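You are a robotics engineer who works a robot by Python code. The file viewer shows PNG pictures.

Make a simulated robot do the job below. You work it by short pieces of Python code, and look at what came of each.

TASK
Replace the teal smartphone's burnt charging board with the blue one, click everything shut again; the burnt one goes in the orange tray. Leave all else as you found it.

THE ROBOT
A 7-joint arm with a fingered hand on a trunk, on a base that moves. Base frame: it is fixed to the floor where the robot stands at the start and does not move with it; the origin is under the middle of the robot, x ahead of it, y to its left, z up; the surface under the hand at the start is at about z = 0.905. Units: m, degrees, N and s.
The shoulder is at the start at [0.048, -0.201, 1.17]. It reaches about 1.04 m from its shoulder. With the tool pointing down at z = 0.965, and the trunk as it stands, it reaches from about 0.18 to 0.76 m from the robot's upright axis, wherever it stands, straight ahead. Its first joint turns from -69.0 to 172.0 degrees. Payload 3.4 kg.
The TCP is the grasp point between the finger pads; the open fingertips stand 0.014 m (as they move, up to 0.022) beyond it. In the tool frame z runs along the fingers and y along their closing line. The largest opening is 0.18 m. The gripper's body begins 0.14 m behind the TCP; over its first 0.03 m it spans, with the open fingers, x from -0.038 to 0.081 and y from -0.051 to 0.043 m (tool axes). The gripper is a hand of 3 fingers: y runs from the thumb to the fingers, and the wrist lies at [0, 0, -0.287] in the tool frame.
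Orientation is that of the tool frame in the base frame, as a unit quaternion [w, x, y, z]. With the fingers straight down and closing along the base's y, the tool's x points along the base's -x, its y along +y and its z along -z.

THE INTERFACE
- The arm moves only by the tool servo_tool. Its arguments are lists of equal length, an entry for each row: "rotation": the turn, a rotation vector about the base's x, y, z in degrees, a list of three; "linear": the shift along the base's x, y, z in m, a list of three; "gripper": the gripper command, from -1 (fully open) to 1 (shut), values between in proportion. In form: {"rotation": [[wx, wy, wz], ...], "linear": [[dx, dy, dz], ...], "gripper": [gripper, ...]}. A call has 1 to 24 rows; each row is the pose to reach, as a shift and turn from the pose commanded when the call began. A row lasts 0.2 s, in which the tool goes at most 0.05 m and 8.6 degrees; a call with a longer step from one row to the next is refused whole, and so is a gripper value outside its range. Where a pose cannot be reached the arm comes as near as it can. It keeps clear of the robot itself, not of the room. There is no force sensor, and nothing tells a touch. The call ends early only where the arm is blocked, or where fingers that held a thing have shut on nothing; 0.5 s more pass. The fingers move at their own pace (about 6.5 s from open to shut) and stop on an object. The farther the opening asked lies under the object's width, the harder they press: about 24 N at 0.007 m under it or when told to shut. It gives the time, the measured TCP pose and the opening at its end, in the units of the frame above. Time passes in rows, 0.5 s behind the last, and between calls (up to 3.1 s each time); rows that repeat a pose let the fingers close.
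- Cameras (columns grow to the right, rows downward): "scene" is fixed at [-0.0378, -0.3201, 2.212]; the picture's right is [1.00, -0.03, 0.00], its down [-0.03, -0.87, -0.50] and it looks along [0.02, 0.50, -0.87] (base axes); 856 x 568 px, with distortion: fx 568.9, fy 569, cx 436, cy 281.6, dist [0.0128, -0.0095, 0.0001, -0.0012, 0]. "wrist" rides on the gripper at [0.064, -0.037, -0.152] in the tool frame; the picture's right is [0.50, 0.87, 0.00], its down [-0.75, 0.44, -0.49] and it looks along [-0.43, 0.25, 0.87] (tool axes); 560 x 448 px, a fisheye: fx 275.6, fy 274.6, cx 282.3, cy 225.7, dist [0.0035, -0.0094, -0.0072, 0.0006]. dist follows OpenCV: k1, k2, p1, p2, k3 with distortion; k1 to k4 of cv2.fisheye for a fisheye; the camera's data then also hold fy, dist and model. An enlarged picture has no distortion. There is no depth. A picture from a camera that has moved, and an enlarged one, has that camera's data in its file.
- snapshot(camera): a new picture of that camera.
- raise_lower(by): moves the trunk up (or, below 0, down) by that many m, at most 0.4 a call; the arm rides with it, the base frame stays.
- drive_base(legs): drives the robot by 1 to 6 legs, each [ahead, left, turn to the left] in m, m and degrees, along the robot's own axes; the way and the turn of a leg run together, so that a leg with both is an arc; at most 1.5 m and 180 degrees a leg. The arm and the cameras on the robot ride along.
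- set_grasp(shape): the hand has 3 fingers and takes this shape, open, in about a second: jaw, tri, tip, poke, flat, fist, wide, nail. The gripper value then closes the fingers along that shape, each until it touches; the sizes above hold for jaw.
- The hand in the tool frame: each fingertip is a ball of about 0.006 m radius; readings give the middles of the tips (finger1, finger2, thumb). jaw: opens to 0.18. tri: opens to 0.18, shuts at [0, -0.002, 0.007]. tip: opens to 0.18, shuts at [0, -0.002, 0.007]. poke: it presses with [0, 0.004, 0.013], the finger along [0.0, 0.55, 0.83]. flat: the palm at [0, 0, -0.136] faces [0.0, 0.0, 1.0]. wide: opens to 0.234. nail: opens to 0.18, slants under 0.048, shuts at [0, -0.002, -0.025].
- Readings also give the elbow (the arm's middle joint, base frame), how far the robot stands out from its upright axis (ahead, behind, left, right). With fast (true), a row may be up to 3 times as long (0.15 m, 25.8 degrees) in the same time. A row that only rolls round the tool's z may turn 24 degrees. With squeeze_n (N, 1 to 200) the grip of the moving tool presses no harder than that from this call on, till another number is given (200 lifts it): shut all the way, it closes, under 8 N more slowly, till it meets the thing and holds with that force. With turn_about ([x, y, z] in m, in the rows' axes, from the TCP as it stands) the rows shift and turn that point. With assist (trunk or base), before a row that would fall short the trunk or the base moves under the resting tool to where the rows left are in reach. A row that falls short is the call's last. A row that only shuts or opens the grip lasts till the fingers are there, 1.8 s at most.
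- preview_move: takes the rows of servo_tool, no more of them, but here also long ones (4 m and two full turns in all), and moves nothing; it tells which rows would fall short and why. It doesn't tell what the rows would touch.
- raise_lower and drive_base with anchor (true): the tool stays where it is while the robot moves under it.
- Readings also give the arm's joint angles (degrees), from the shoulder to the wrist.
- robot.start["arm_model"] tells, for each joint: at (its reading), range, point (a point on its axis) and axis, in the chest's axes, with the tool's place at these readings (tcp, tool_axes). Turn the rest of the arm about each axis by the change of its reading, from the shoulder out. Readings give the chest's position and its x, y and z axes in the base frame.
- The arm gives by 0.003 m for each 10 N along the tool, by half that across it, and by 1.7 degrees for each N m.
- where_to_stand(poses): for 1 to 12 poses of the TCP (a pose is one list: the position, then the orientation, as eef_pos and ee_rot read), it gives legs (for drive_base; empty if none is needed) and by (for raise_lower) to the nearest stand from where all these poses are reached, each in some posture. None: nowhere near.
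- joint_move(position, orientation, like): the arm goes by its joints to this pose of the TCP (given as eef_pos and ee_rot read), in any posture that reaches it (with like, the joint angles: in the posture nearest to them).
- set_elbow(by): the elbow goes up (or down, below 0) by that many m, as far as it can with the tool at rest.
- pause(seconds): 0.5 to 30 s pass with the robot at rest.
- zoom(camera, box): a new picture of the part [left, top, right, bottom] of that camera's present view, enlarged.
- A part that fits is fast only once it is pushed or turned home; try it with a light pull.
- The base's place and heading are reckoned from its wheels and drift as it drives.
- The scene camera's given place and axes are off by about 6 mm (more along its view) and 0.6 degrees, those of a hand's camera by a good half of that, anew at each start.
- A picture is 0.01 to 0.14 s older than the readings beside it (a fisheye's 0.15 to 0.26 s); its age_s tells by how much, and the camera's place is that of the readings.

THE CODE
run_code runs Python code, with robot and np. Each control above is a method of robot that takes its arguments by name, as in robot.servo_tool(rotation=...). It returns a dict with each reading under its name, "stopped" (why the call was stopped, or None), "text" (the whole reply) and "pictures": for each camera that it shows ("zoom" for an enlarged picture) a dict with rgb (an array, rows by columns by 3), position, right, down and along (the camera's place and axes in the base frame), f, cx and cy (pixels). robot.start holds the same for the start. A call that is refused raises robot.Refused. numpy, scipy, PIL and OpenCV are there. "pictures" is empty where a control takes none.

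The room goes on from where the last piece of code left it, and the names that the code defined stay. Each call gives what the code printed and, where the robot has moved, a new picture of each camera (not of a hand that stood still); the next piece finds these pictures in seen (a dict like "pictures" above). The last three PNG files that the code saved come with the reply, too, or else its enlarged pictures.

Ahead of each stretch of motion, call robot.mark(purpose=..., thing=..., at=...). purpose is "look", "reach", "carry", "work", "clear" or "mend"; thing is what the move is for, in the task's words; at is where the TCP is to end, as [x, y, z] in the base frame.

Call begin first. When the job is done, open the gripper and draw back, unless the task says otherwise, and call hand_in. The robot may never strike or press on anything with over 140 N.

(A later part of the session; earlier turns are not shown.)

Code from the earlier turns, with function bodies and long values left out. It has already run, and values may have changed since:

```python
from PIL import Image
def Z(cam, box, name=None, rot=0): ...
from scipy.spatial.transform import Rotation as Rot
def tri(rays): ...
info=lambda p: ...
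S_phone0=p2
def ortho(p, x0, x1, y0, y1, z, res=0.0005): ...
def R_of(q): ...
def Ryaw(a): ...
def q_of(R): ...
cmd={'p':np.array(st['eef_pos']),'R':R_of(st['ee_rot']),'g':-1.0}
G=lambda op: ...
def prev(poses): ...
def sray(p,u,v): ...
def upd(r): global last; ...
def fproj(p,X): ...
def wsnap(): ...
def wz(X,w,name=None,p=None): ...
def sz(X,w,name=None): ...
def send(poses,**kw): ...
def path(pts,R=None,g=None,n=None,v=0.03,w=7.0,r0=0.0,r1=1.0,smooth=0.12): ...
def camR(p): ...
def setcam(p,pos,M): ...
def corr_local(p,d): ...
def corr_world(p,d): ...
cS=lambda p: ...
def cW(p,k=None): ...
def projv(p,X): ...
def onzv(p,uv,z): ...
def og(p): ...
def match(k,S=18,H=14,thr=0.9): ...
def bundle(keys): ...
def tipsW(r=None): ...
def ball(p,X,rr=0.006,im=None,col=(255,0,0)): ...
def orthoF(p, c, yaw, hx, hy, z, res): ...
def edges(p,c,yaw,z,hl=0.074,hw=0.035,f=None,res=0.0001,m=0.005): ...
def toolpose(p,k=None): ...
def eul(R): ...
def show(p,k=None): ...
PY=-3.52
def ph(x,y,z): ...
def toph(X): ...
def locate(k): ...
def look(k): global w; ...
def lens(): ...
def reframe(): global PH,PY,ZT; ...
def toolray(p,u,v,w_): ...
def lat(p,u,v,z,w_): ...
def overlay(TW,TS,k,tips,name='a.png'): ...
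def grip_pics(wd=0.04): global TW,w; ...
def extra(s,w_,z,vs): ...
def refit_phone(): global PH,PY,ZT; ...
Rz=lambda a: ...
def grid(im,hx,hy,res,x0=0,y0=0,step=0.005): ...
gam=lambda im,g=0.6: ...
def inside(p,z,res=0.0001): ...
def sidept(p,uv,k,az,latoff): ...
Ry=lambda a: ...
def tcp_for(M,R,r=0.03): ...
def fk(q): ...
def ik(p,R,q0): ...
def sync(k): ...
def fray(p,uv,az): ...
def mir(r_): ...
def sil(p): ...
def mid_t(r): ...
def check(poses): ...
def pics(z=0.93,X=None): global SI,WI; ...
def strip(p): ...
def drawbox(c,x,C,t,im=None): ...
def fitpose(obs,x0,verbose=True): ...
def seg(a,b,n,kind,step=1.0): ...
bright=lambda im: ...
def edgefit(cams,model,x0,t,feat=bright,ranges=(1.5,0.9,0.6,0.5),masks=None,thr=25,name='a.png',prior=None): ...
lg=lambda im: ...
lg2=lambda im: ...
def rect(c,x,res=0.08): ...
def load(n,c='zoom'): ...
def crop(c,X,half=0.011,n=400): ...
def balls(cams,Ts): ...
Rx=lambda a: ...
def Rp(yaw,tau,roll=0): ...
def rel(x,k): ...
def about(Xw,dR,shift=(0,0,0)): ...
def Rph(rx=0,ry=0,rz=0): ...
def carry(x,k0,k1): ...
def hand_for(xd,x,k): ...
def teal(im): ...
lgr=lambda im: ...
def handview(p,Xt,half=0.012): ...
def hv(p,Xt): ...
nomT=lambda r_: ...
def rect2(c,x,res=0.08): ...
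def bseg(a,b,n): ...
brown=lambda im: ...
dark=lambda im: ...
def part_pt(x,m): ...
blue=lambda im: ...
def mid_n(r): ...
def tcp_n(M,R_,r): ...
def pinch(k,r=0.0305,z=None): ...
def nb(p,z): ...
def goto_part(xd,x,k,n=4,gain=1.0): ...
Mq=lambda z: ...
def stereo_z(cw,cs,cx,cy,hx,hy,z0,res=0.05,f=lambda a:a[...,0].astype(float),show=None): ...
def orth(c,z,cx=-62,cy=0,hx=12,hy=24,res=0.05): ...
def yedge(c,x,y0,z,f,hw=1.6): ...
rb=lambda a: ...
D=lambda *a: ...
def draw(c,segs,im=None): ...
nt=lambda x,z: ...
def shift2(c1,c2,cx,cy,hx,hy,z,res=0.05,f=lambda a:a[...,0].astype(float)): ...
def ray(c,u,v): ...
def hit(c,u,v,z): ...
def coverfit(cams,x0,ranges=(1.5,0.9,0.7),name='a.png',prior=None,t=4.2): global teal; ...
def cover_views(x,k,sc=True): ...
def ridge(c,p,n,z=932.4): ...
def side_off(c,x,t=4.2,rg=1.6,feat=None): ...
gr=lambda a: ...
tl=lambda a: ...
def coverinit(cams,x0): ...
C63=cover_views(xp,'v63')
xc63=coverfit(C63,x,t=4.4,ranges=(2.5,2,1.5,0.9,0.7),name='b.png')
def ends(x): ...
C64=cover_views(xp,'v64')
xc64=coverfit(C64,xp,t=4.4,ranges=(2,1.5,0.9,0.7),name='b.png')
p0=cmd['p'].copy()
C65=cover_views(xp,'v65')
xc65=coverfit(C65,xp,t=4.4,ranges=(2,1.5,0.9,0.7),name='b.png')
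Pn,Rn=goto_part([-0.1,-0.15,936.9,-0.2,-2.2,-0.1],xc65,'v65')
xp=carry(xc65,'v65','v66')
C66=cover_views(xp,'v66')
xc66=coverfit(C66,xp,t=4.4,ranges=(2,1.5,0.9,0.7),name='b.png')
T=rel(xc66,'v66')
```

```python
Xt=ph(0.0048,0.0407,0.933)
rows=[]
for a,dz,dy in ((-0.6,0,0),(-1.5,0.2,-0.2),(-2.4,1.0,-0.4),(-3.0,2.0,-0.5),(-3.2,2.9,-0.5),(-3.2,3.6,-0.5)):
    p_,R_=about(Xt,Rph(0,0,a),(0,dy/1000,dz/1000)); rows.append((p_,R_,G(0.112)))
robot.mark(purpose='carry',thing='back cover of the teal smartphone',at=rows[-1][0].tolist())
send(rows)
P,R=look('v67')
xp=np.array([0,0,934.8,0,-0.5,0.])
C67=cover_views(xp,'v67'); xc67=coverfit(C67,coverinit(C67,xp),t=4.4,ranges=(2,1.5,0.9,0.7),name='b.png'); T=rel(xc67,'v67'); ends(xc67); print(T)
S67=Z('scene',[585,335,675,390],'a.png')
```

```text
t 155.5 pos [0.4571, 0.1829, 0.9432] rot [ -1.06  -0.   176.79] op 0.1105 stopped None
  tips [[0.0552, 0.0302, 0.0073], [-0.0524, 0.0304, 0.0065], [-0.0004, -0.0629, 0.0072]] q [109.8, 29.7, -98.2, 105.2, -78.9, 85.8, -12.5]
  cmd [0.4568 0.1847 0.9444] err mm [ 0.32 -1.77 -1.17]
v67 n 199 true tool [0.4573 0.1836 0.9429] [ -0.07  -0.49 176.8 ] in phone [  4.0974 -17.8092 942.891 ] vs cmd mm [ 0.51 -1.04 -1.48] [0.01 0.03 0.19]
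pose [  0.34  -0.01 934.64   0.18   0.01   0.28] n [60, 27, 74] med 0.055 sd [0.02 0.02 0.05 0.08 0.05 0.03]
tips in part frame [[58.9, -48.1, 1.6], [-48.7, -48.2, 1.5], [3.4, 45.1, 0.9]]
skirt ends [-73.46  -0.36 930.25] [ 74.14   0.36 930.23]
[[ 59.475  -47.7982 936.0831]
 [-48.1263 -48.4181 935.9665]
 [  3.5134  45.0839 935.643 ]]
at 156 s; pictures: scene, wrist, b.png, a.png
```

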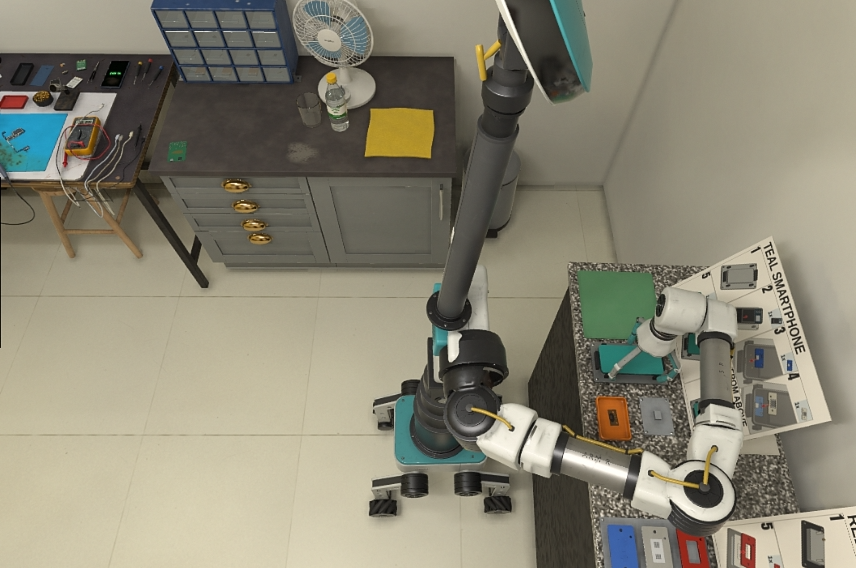

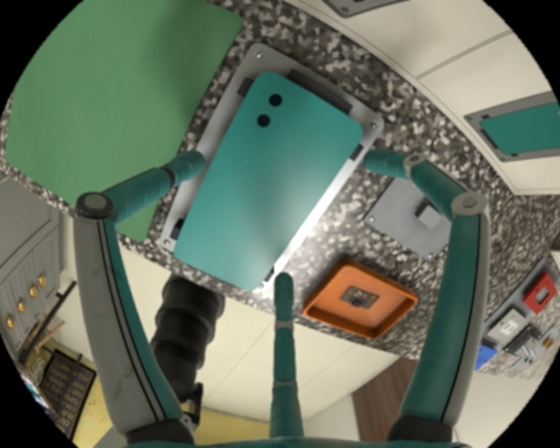

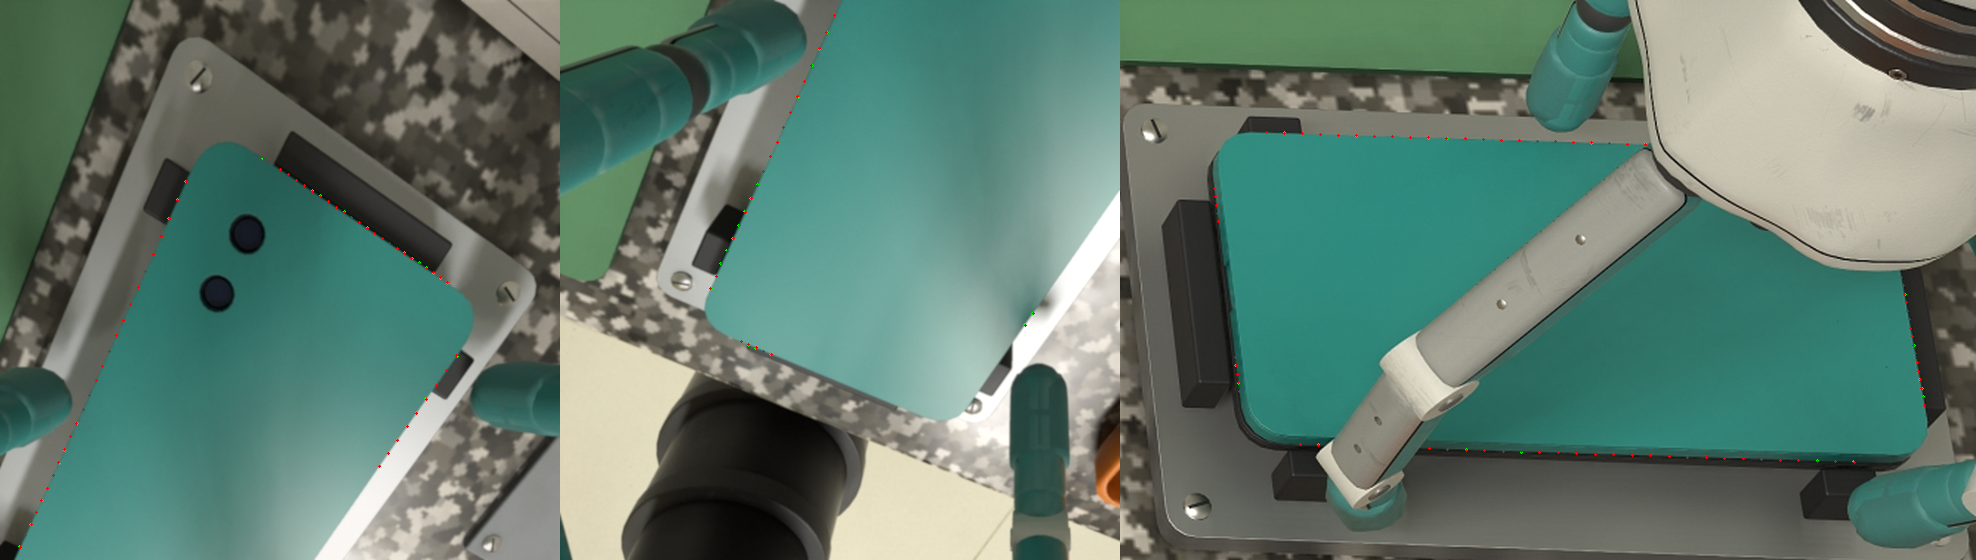

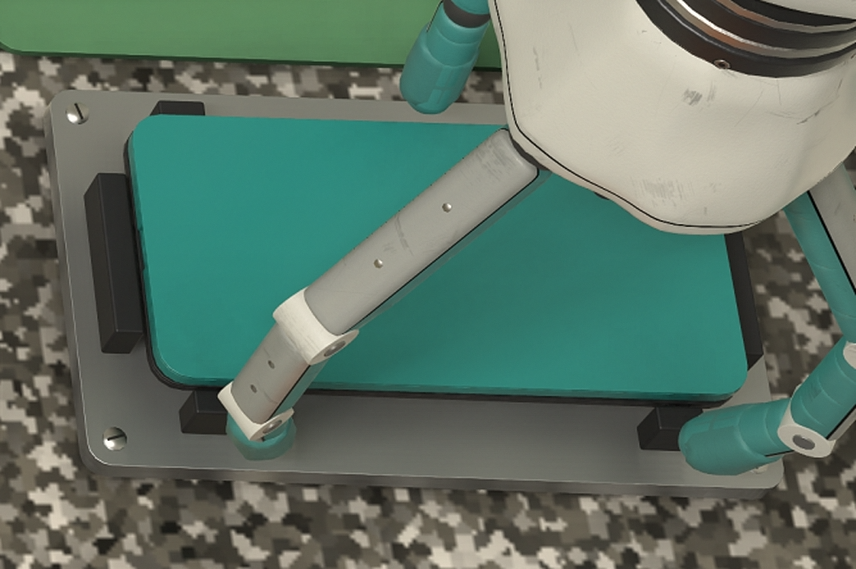

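```python
Rf=Ryaw(PY+180); p0=cmd['p'].copy()
Pab=ph(0,-0.001,0.9535)+[-0.0004,0.001,0]; Ppr=Pab*[1,1,0]+[0,0,0.9485-0.0065]
robot.mark(purpose='work',thing='back cover of the teal smartphone',at=Ppr.tolist())
rows=[(p0+[0,0,dz],cmd['R'],cmd['g']) for dz in (0.003,0.008,0.0115)]
p1=rows[-1][0]; rv=(Rf*cmd['R'].inv()).as_rotvec()
for i in range(1,13):
    t=i/12; s=3*t*t-2*t**3; rows.append((p1+(Pab-p1)*s+[0,0,0.002*np.sin(np.pi*t)],Rot.from_rotvec(rv*s)*cmd['R'],G(0.045)))
for s in (0.15,0.35,0.55,0.75,0.9,1.0): rows.append((Pab+(Ppr-Pab)*s,Rf,G(0.045)))
send(rows,squeeze_n=40)
P,R=look('v68')
xp=np.array([0.1,0,934.0,0,0,0.1])
C68=cover_views(xp,'v68'); xc68=coverfit(C68,xp,t=4.4,ranges=(1.5,0.9,0.7),name='b.png'); T=rel(xc68,'v68'); ends(xc68); print(T)
S68=Z('scene',[585,335,675,390],'a.png')
x0_=np.array([0.05,-0.05,933.7,0,0,0])
for n_,c_ in (('ref',S_phone0),('proud',S67),('now',S68)): print(n_,side_off(cS(c_),x0_,4.4))
```

```text
t 161.3 pos [0.4549, 0.1998, 0.9485] rot [ -0.35  -0.18 176.68] op 0.0457 stopped None
  tips [[0.0248, 0.0147, 0.0072], [-0.0252, 0.0154, 0.0074], [-0.0008, -0.0279, 0.0072]] q [109.5, 27.1, -97.5, 103.6, -78.3, 86.3, -11.4]
  cmd [0.4538 0.2017 0.942 ] err mm [ 1.1  -1.85  6.5 ]
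v68 n 273 true tool [0.4543 0.2012 0.9476] [  0.04  -0.06 176.77] in phone [  0.0309  -0.4572 947.6353] vs cmd mm [ 0.46 -0.46  5.64] [ 0.04 -0.06  0.19]
pose [  0.19  -0.13 933.32   0.29   0.14   0.3 ] n [46, 18, 80] med 0.05 sd [0.02 0.02 0.05 0.07 0.04 0.02]
tips in part frame [[24.6, -15.0, 7.3], [-25.4, -15.6, 6.9], [-0.9, 27.6, 7.0]]
skirt ends [-73.62  -0.5  929.11] [ 73.97   0.28 928.74]
[[ 24.8881 -15.0679 940.4508]
 [-25.109  -15.9377 940.199 ]
 [ -0.8566  27.4448 940.4535]]
ref {'L^': (-0.04, 32), 'R_': (0.06, 32), 'T^': (-0.04, 25), 'B_': (-0.06, 10)}
proud {'L^': (0.38, 21), 'R_': (-0.43, 28), 'T^': (0.66, 17), 'B_': (-0.51, 10)}
now {'L^': (-0.18, 23), 'R_': (0.05, 32), 'T^': (-0.1, 16), 'B_': (-0.09, 10)}
at 161 s; pictures: scene, wrist, b.png, a.png
```

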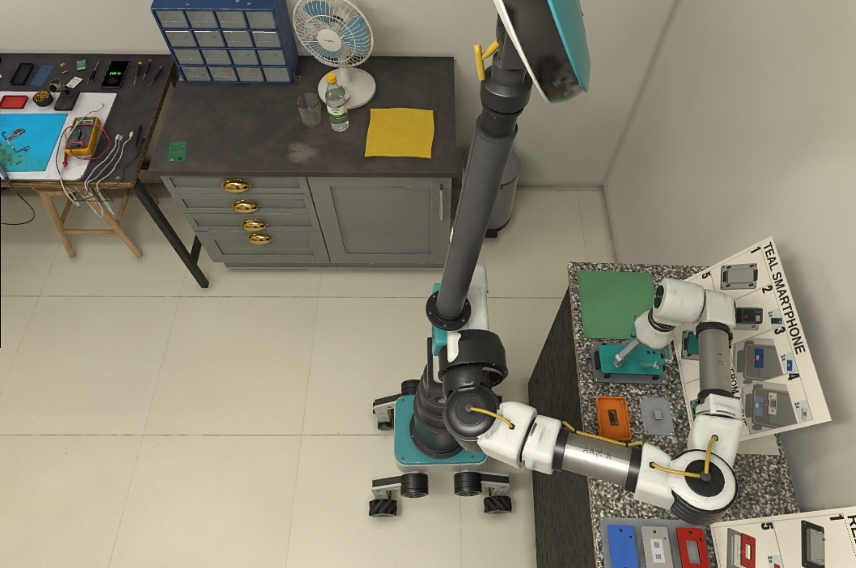

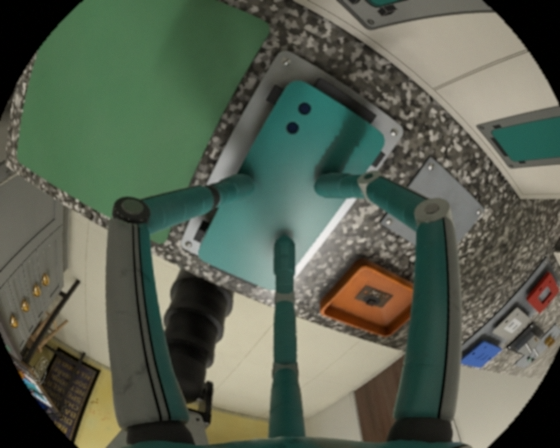

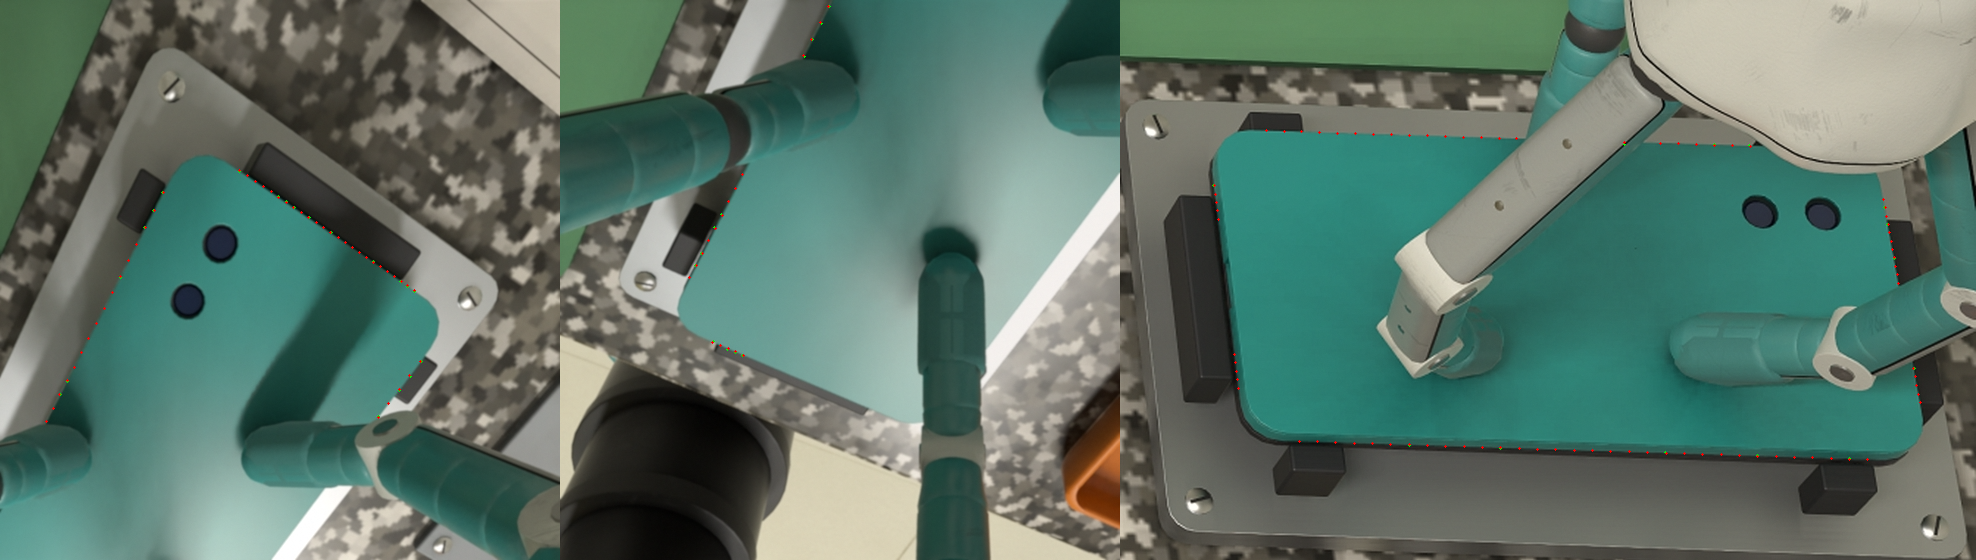

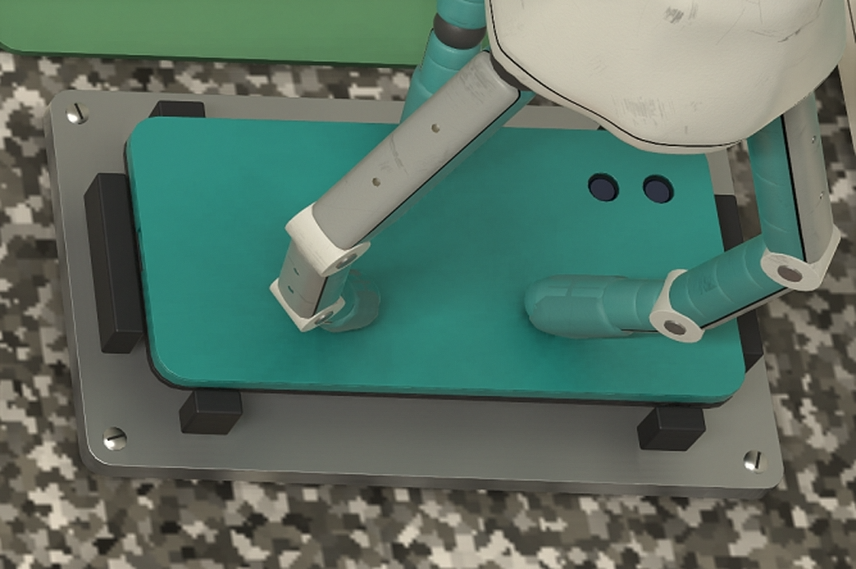

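```python
p0=cmd['p'].copy()
send([(p0+[0,0,dz/1000],cmd['R'],cmd['g']) for dz in (-1.5,-3,-1,3,8,12,14)])
P,R=look('v69')
C69=cover_views(xp,'v69'); xc69=coverfit(C69,xp,t=4.4,ranges=(1.5,0.9,0.7),name='b.png'); T=rel(xc69,'v69'); ends(xc69)
S69=Z('scene',[585,335,675,390],'a.png')
for n_,c_ in (('ref',S_phone0),('proud',S67),('now',S69)): print(n_,side_off(cS(c_),x0_,4.4))
coverfit([cS(S_phone0)],[0,0,933.7,0,0,0],t=4.4,name=None,prior=[10,10,0.001,0.001,0.001,10]); coverfit([cS(S69)],[0,0,933.7,0,0,0],t=4.4,name=None,prior=[10,10,0.001,0.001,0.001,10]);
```

```text
t 163.1 pos [0.4541, 0.1988, 0.9551] rot [ -0.    -0.18 176.79] op 0.0457 stopped None
  tips [[0.0245, 0.0136, 0.007], [-0.025, 0.0143, 0.0068], [-0.0003, -0.0294, 0.0055]] q [110.6, 27.1, -97.7, 103.5, -77.1, 86.4, -11.6]
  cmd [0.4538 0.2017 0.956 ] err mm [ 0.3  -2.85 -0.9 ]
v69 n 268 true tool [0.4537 0.2009 0.955 ] [ -0.01   0.09 176.81] in phone [ -0.4886  -0.7541 954.9919] vs cmd mm [-0.07 -0.73 -1.01] [-0.01  0.09  0.23]
pose [  0.17  -0.12 933.34   0.35   0.11   0.29] n [48, 17, 84] med 0.051 sd [0.02 0.02 0.05 0.07 0.05 0.03]
tips in part frame [[23.8, -14.2, 14.7], [-25.7, -14.8, 14.9], [-1.0, 28.9, 16.0]]
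skirt ends [-73.63  -0.46 929.08] [ 73.96   0.28 928.81]
ref {'L^': (-0.04, 32), 'R_': (0.06, 32), 'T^': (-0.04, 25), 'B_': (-0.06, 10)}
proud {'L^': (0.38, 21), 'R_': (-0.43, 28), 'T^': (0.66, 17), 'B_': (-0.51, 10)}
now {'L^': (-0.14, 26), 'R_': (0.05, 32), 'T^': (-0.08, 16), 'B_': (-0.11, 10)}
pose [  0.02  -0.08 933.7    0.     0.     0.04] n [99] med 0.002 sd [0.02 0.02 0.   0.   0.   0.02]
pose [  0.02  -0.09 933.7    0.     0.     0.28] n [84] med 0.046 sd [0.03 0.02 0.   0.   0.   0.02]
at 163 s; pictures: scene, wrist, b.png, a.png
```

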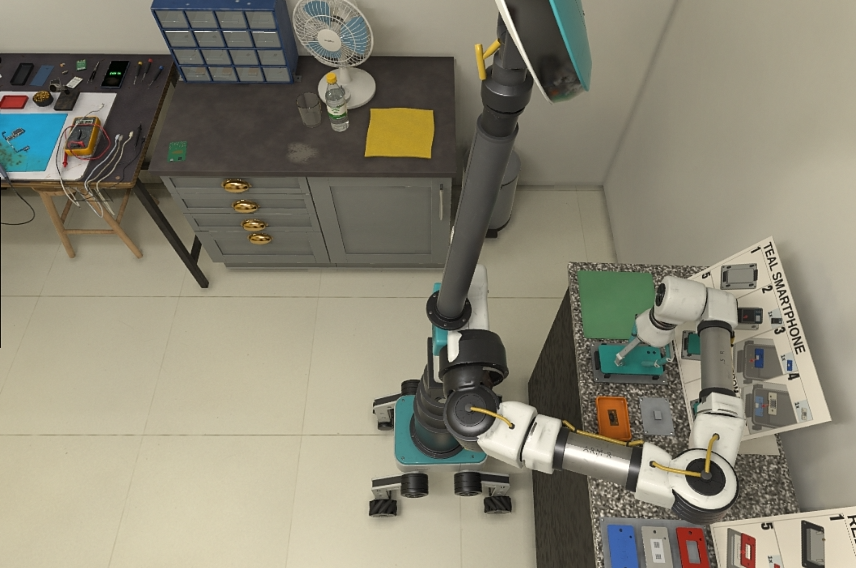

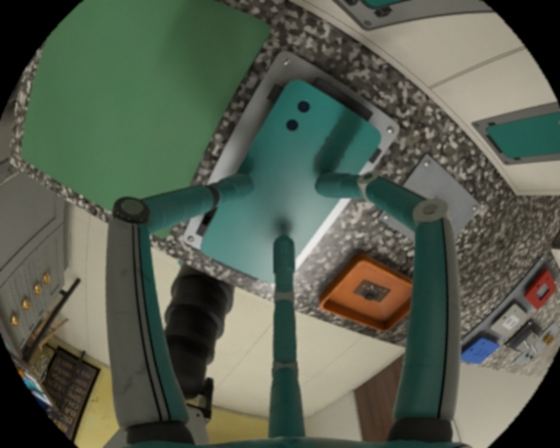

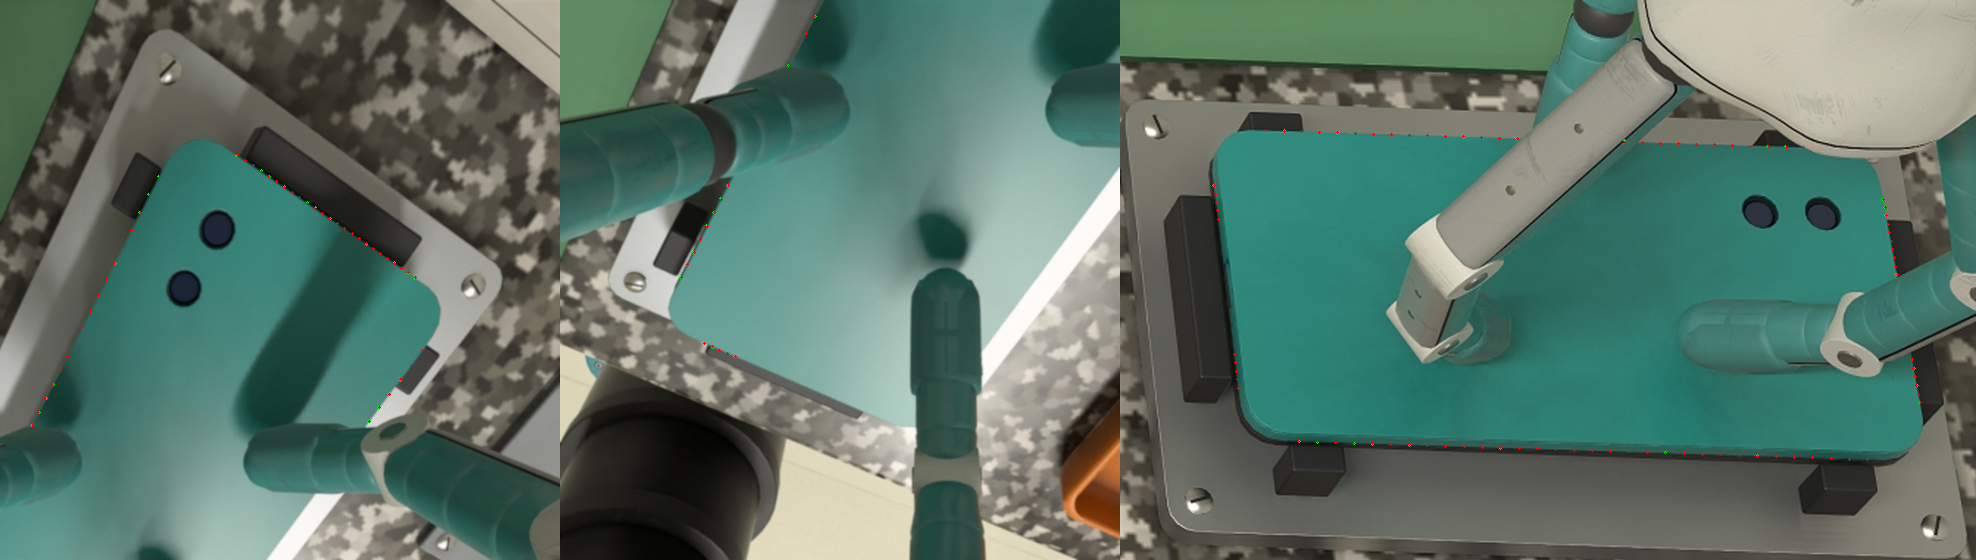

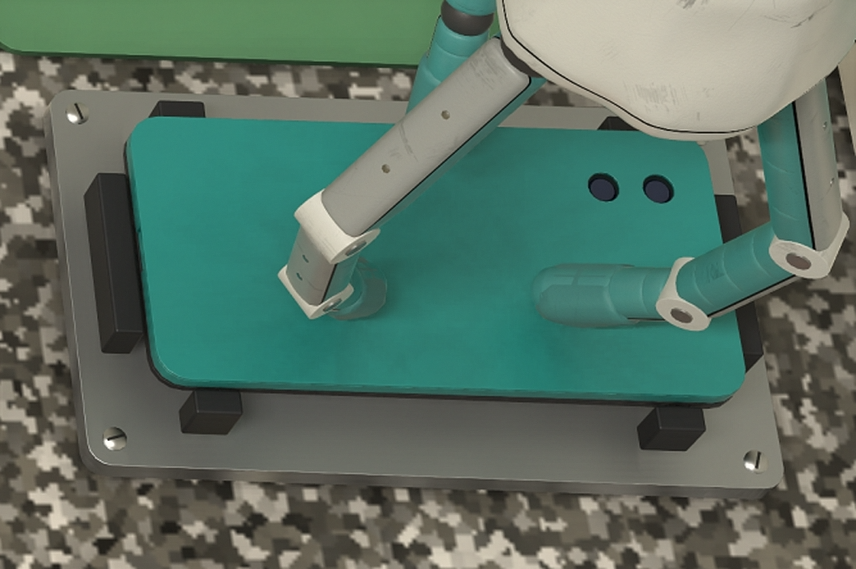

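```python
Pe=np.array([0.42,0.16,1.08])
robot.mark(purpose='clear',thing='teal smartphone',at=Pe.tolist())
send(path([cmd['p']+[0,0,0.05],Pe],g=-1.0,n=23))
Sa=Z('scene',[560,250,800,410],'a.png'); Sb=Z('scene',[570,375,690,455],'b.png'); S70=Z('scene',[585,335,675,390])
for n_,c_ in (('ref',S_phone0),('now',S70)): print(n_,side_off(cS(c_),x0_,4.4))
now=robot.snapshot(camera='scene')['pictures']['scene']['rgb']; st=robot.start['pictures']['scene']['rgb']
Image.fromarray(np.hstack([st[220:,520:],now[220:,520:]])).resize((1344,696),Image.LANCZOS).save('c.png')
```

```text
t 169.7 pos [0.4203, 0.1582, 1.0809] rot [ -0.    -0.18 176.79] op 0.1802 stopped None
  tips [[0.0844, 0.048, 0.0062], [-0.0832, 0.0471, 0.0079], [-0.0005, -0.0973, 0.0072]] q [120.6, 33.2, -90.7, 105.8, -66.2, 96.9, -12.8]
  cmd [0.42 0.16 1.08] err mm [ 0.3 -1.8  0.9]
ref {'L^': (-0.04, 32), 'R_': (0.06, 32), 'T^': (-0.04, 25), 'B_': (-0.06, 10)}
now {'L^': (-0.16, 26), 'R_': (0.04, 31), 'T^': (-0.02, 25), 'B_': (-0.1, 10)}
at 170 s; pictures: scene, wrist, a.png, b.png, c.png
```

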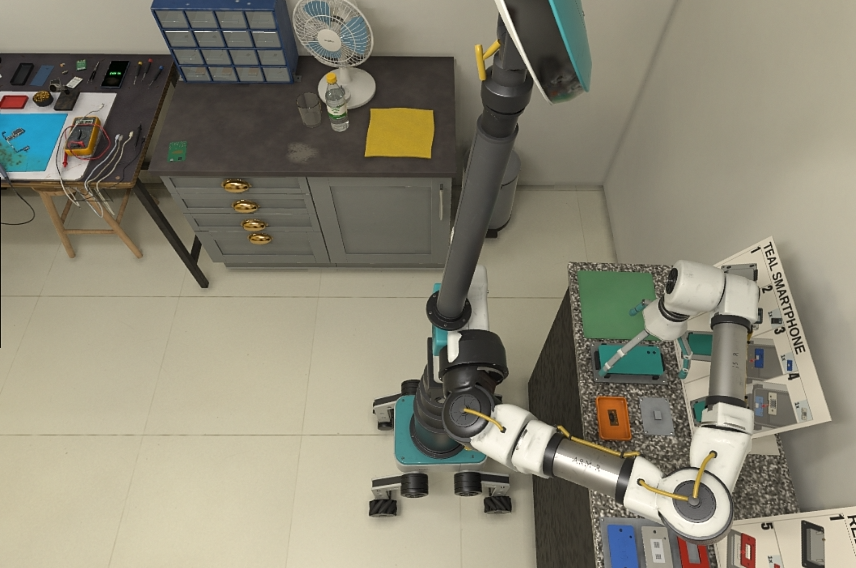

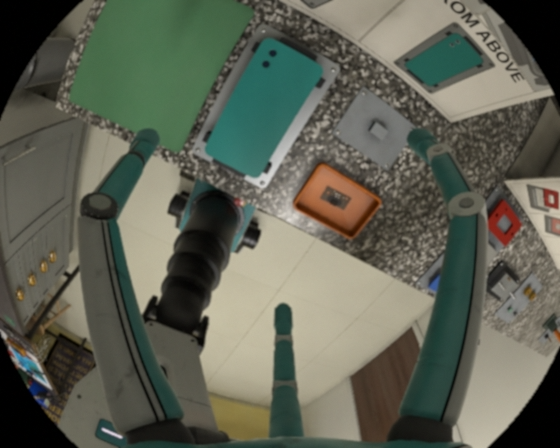

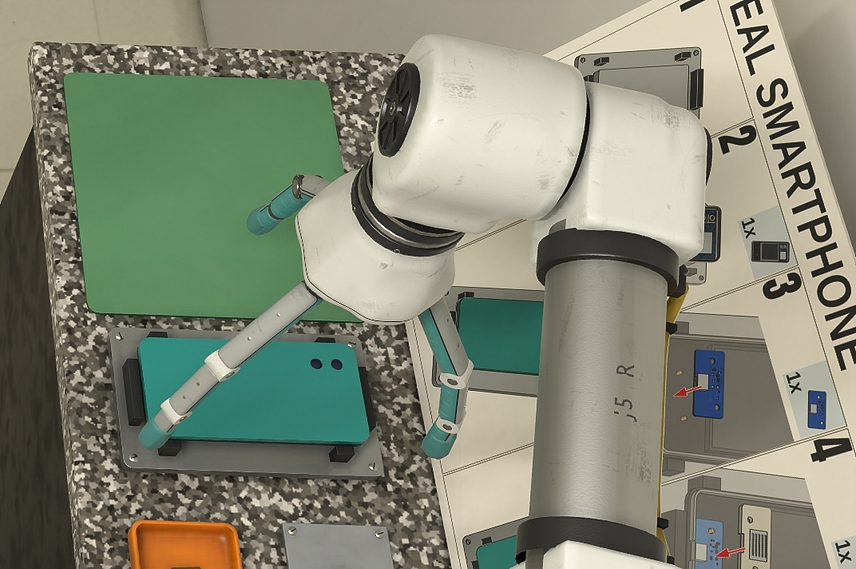

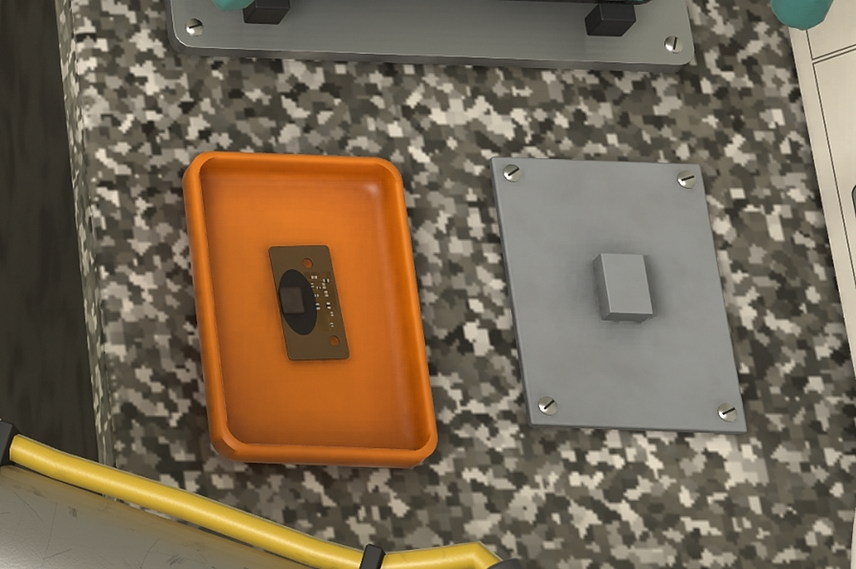

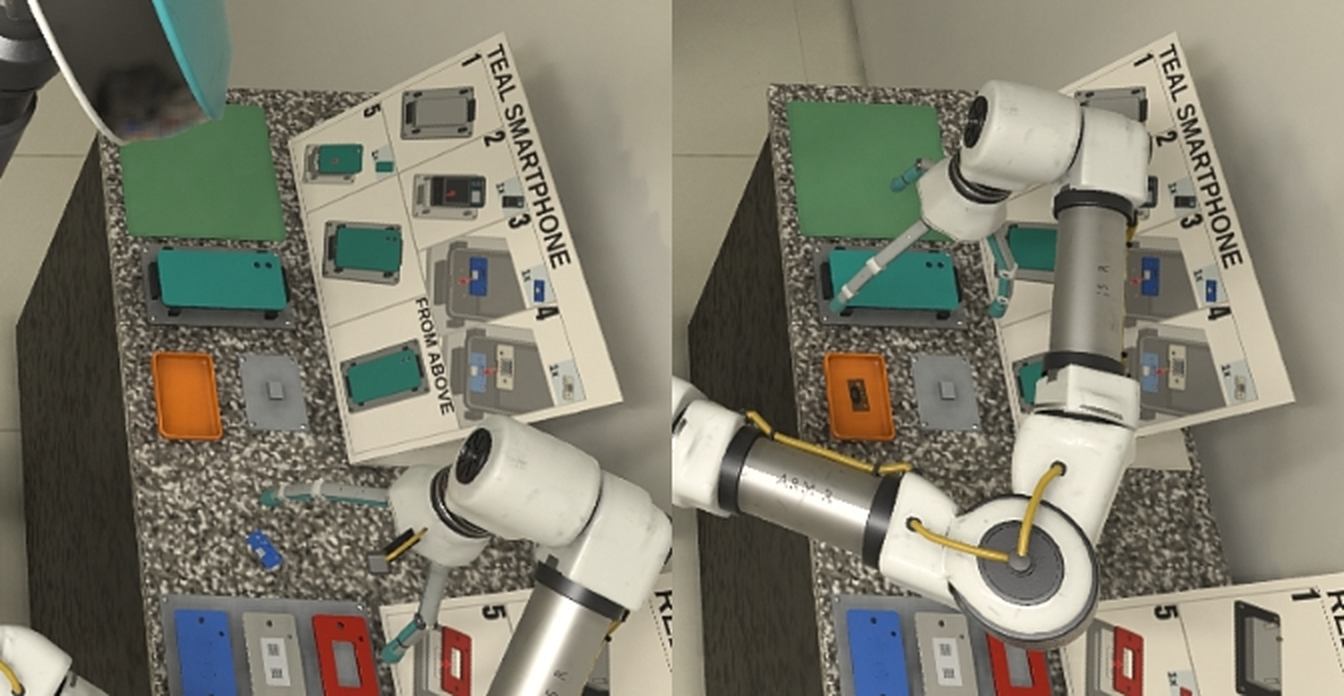

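Request:
hand_in()

```text
Handed in.
```

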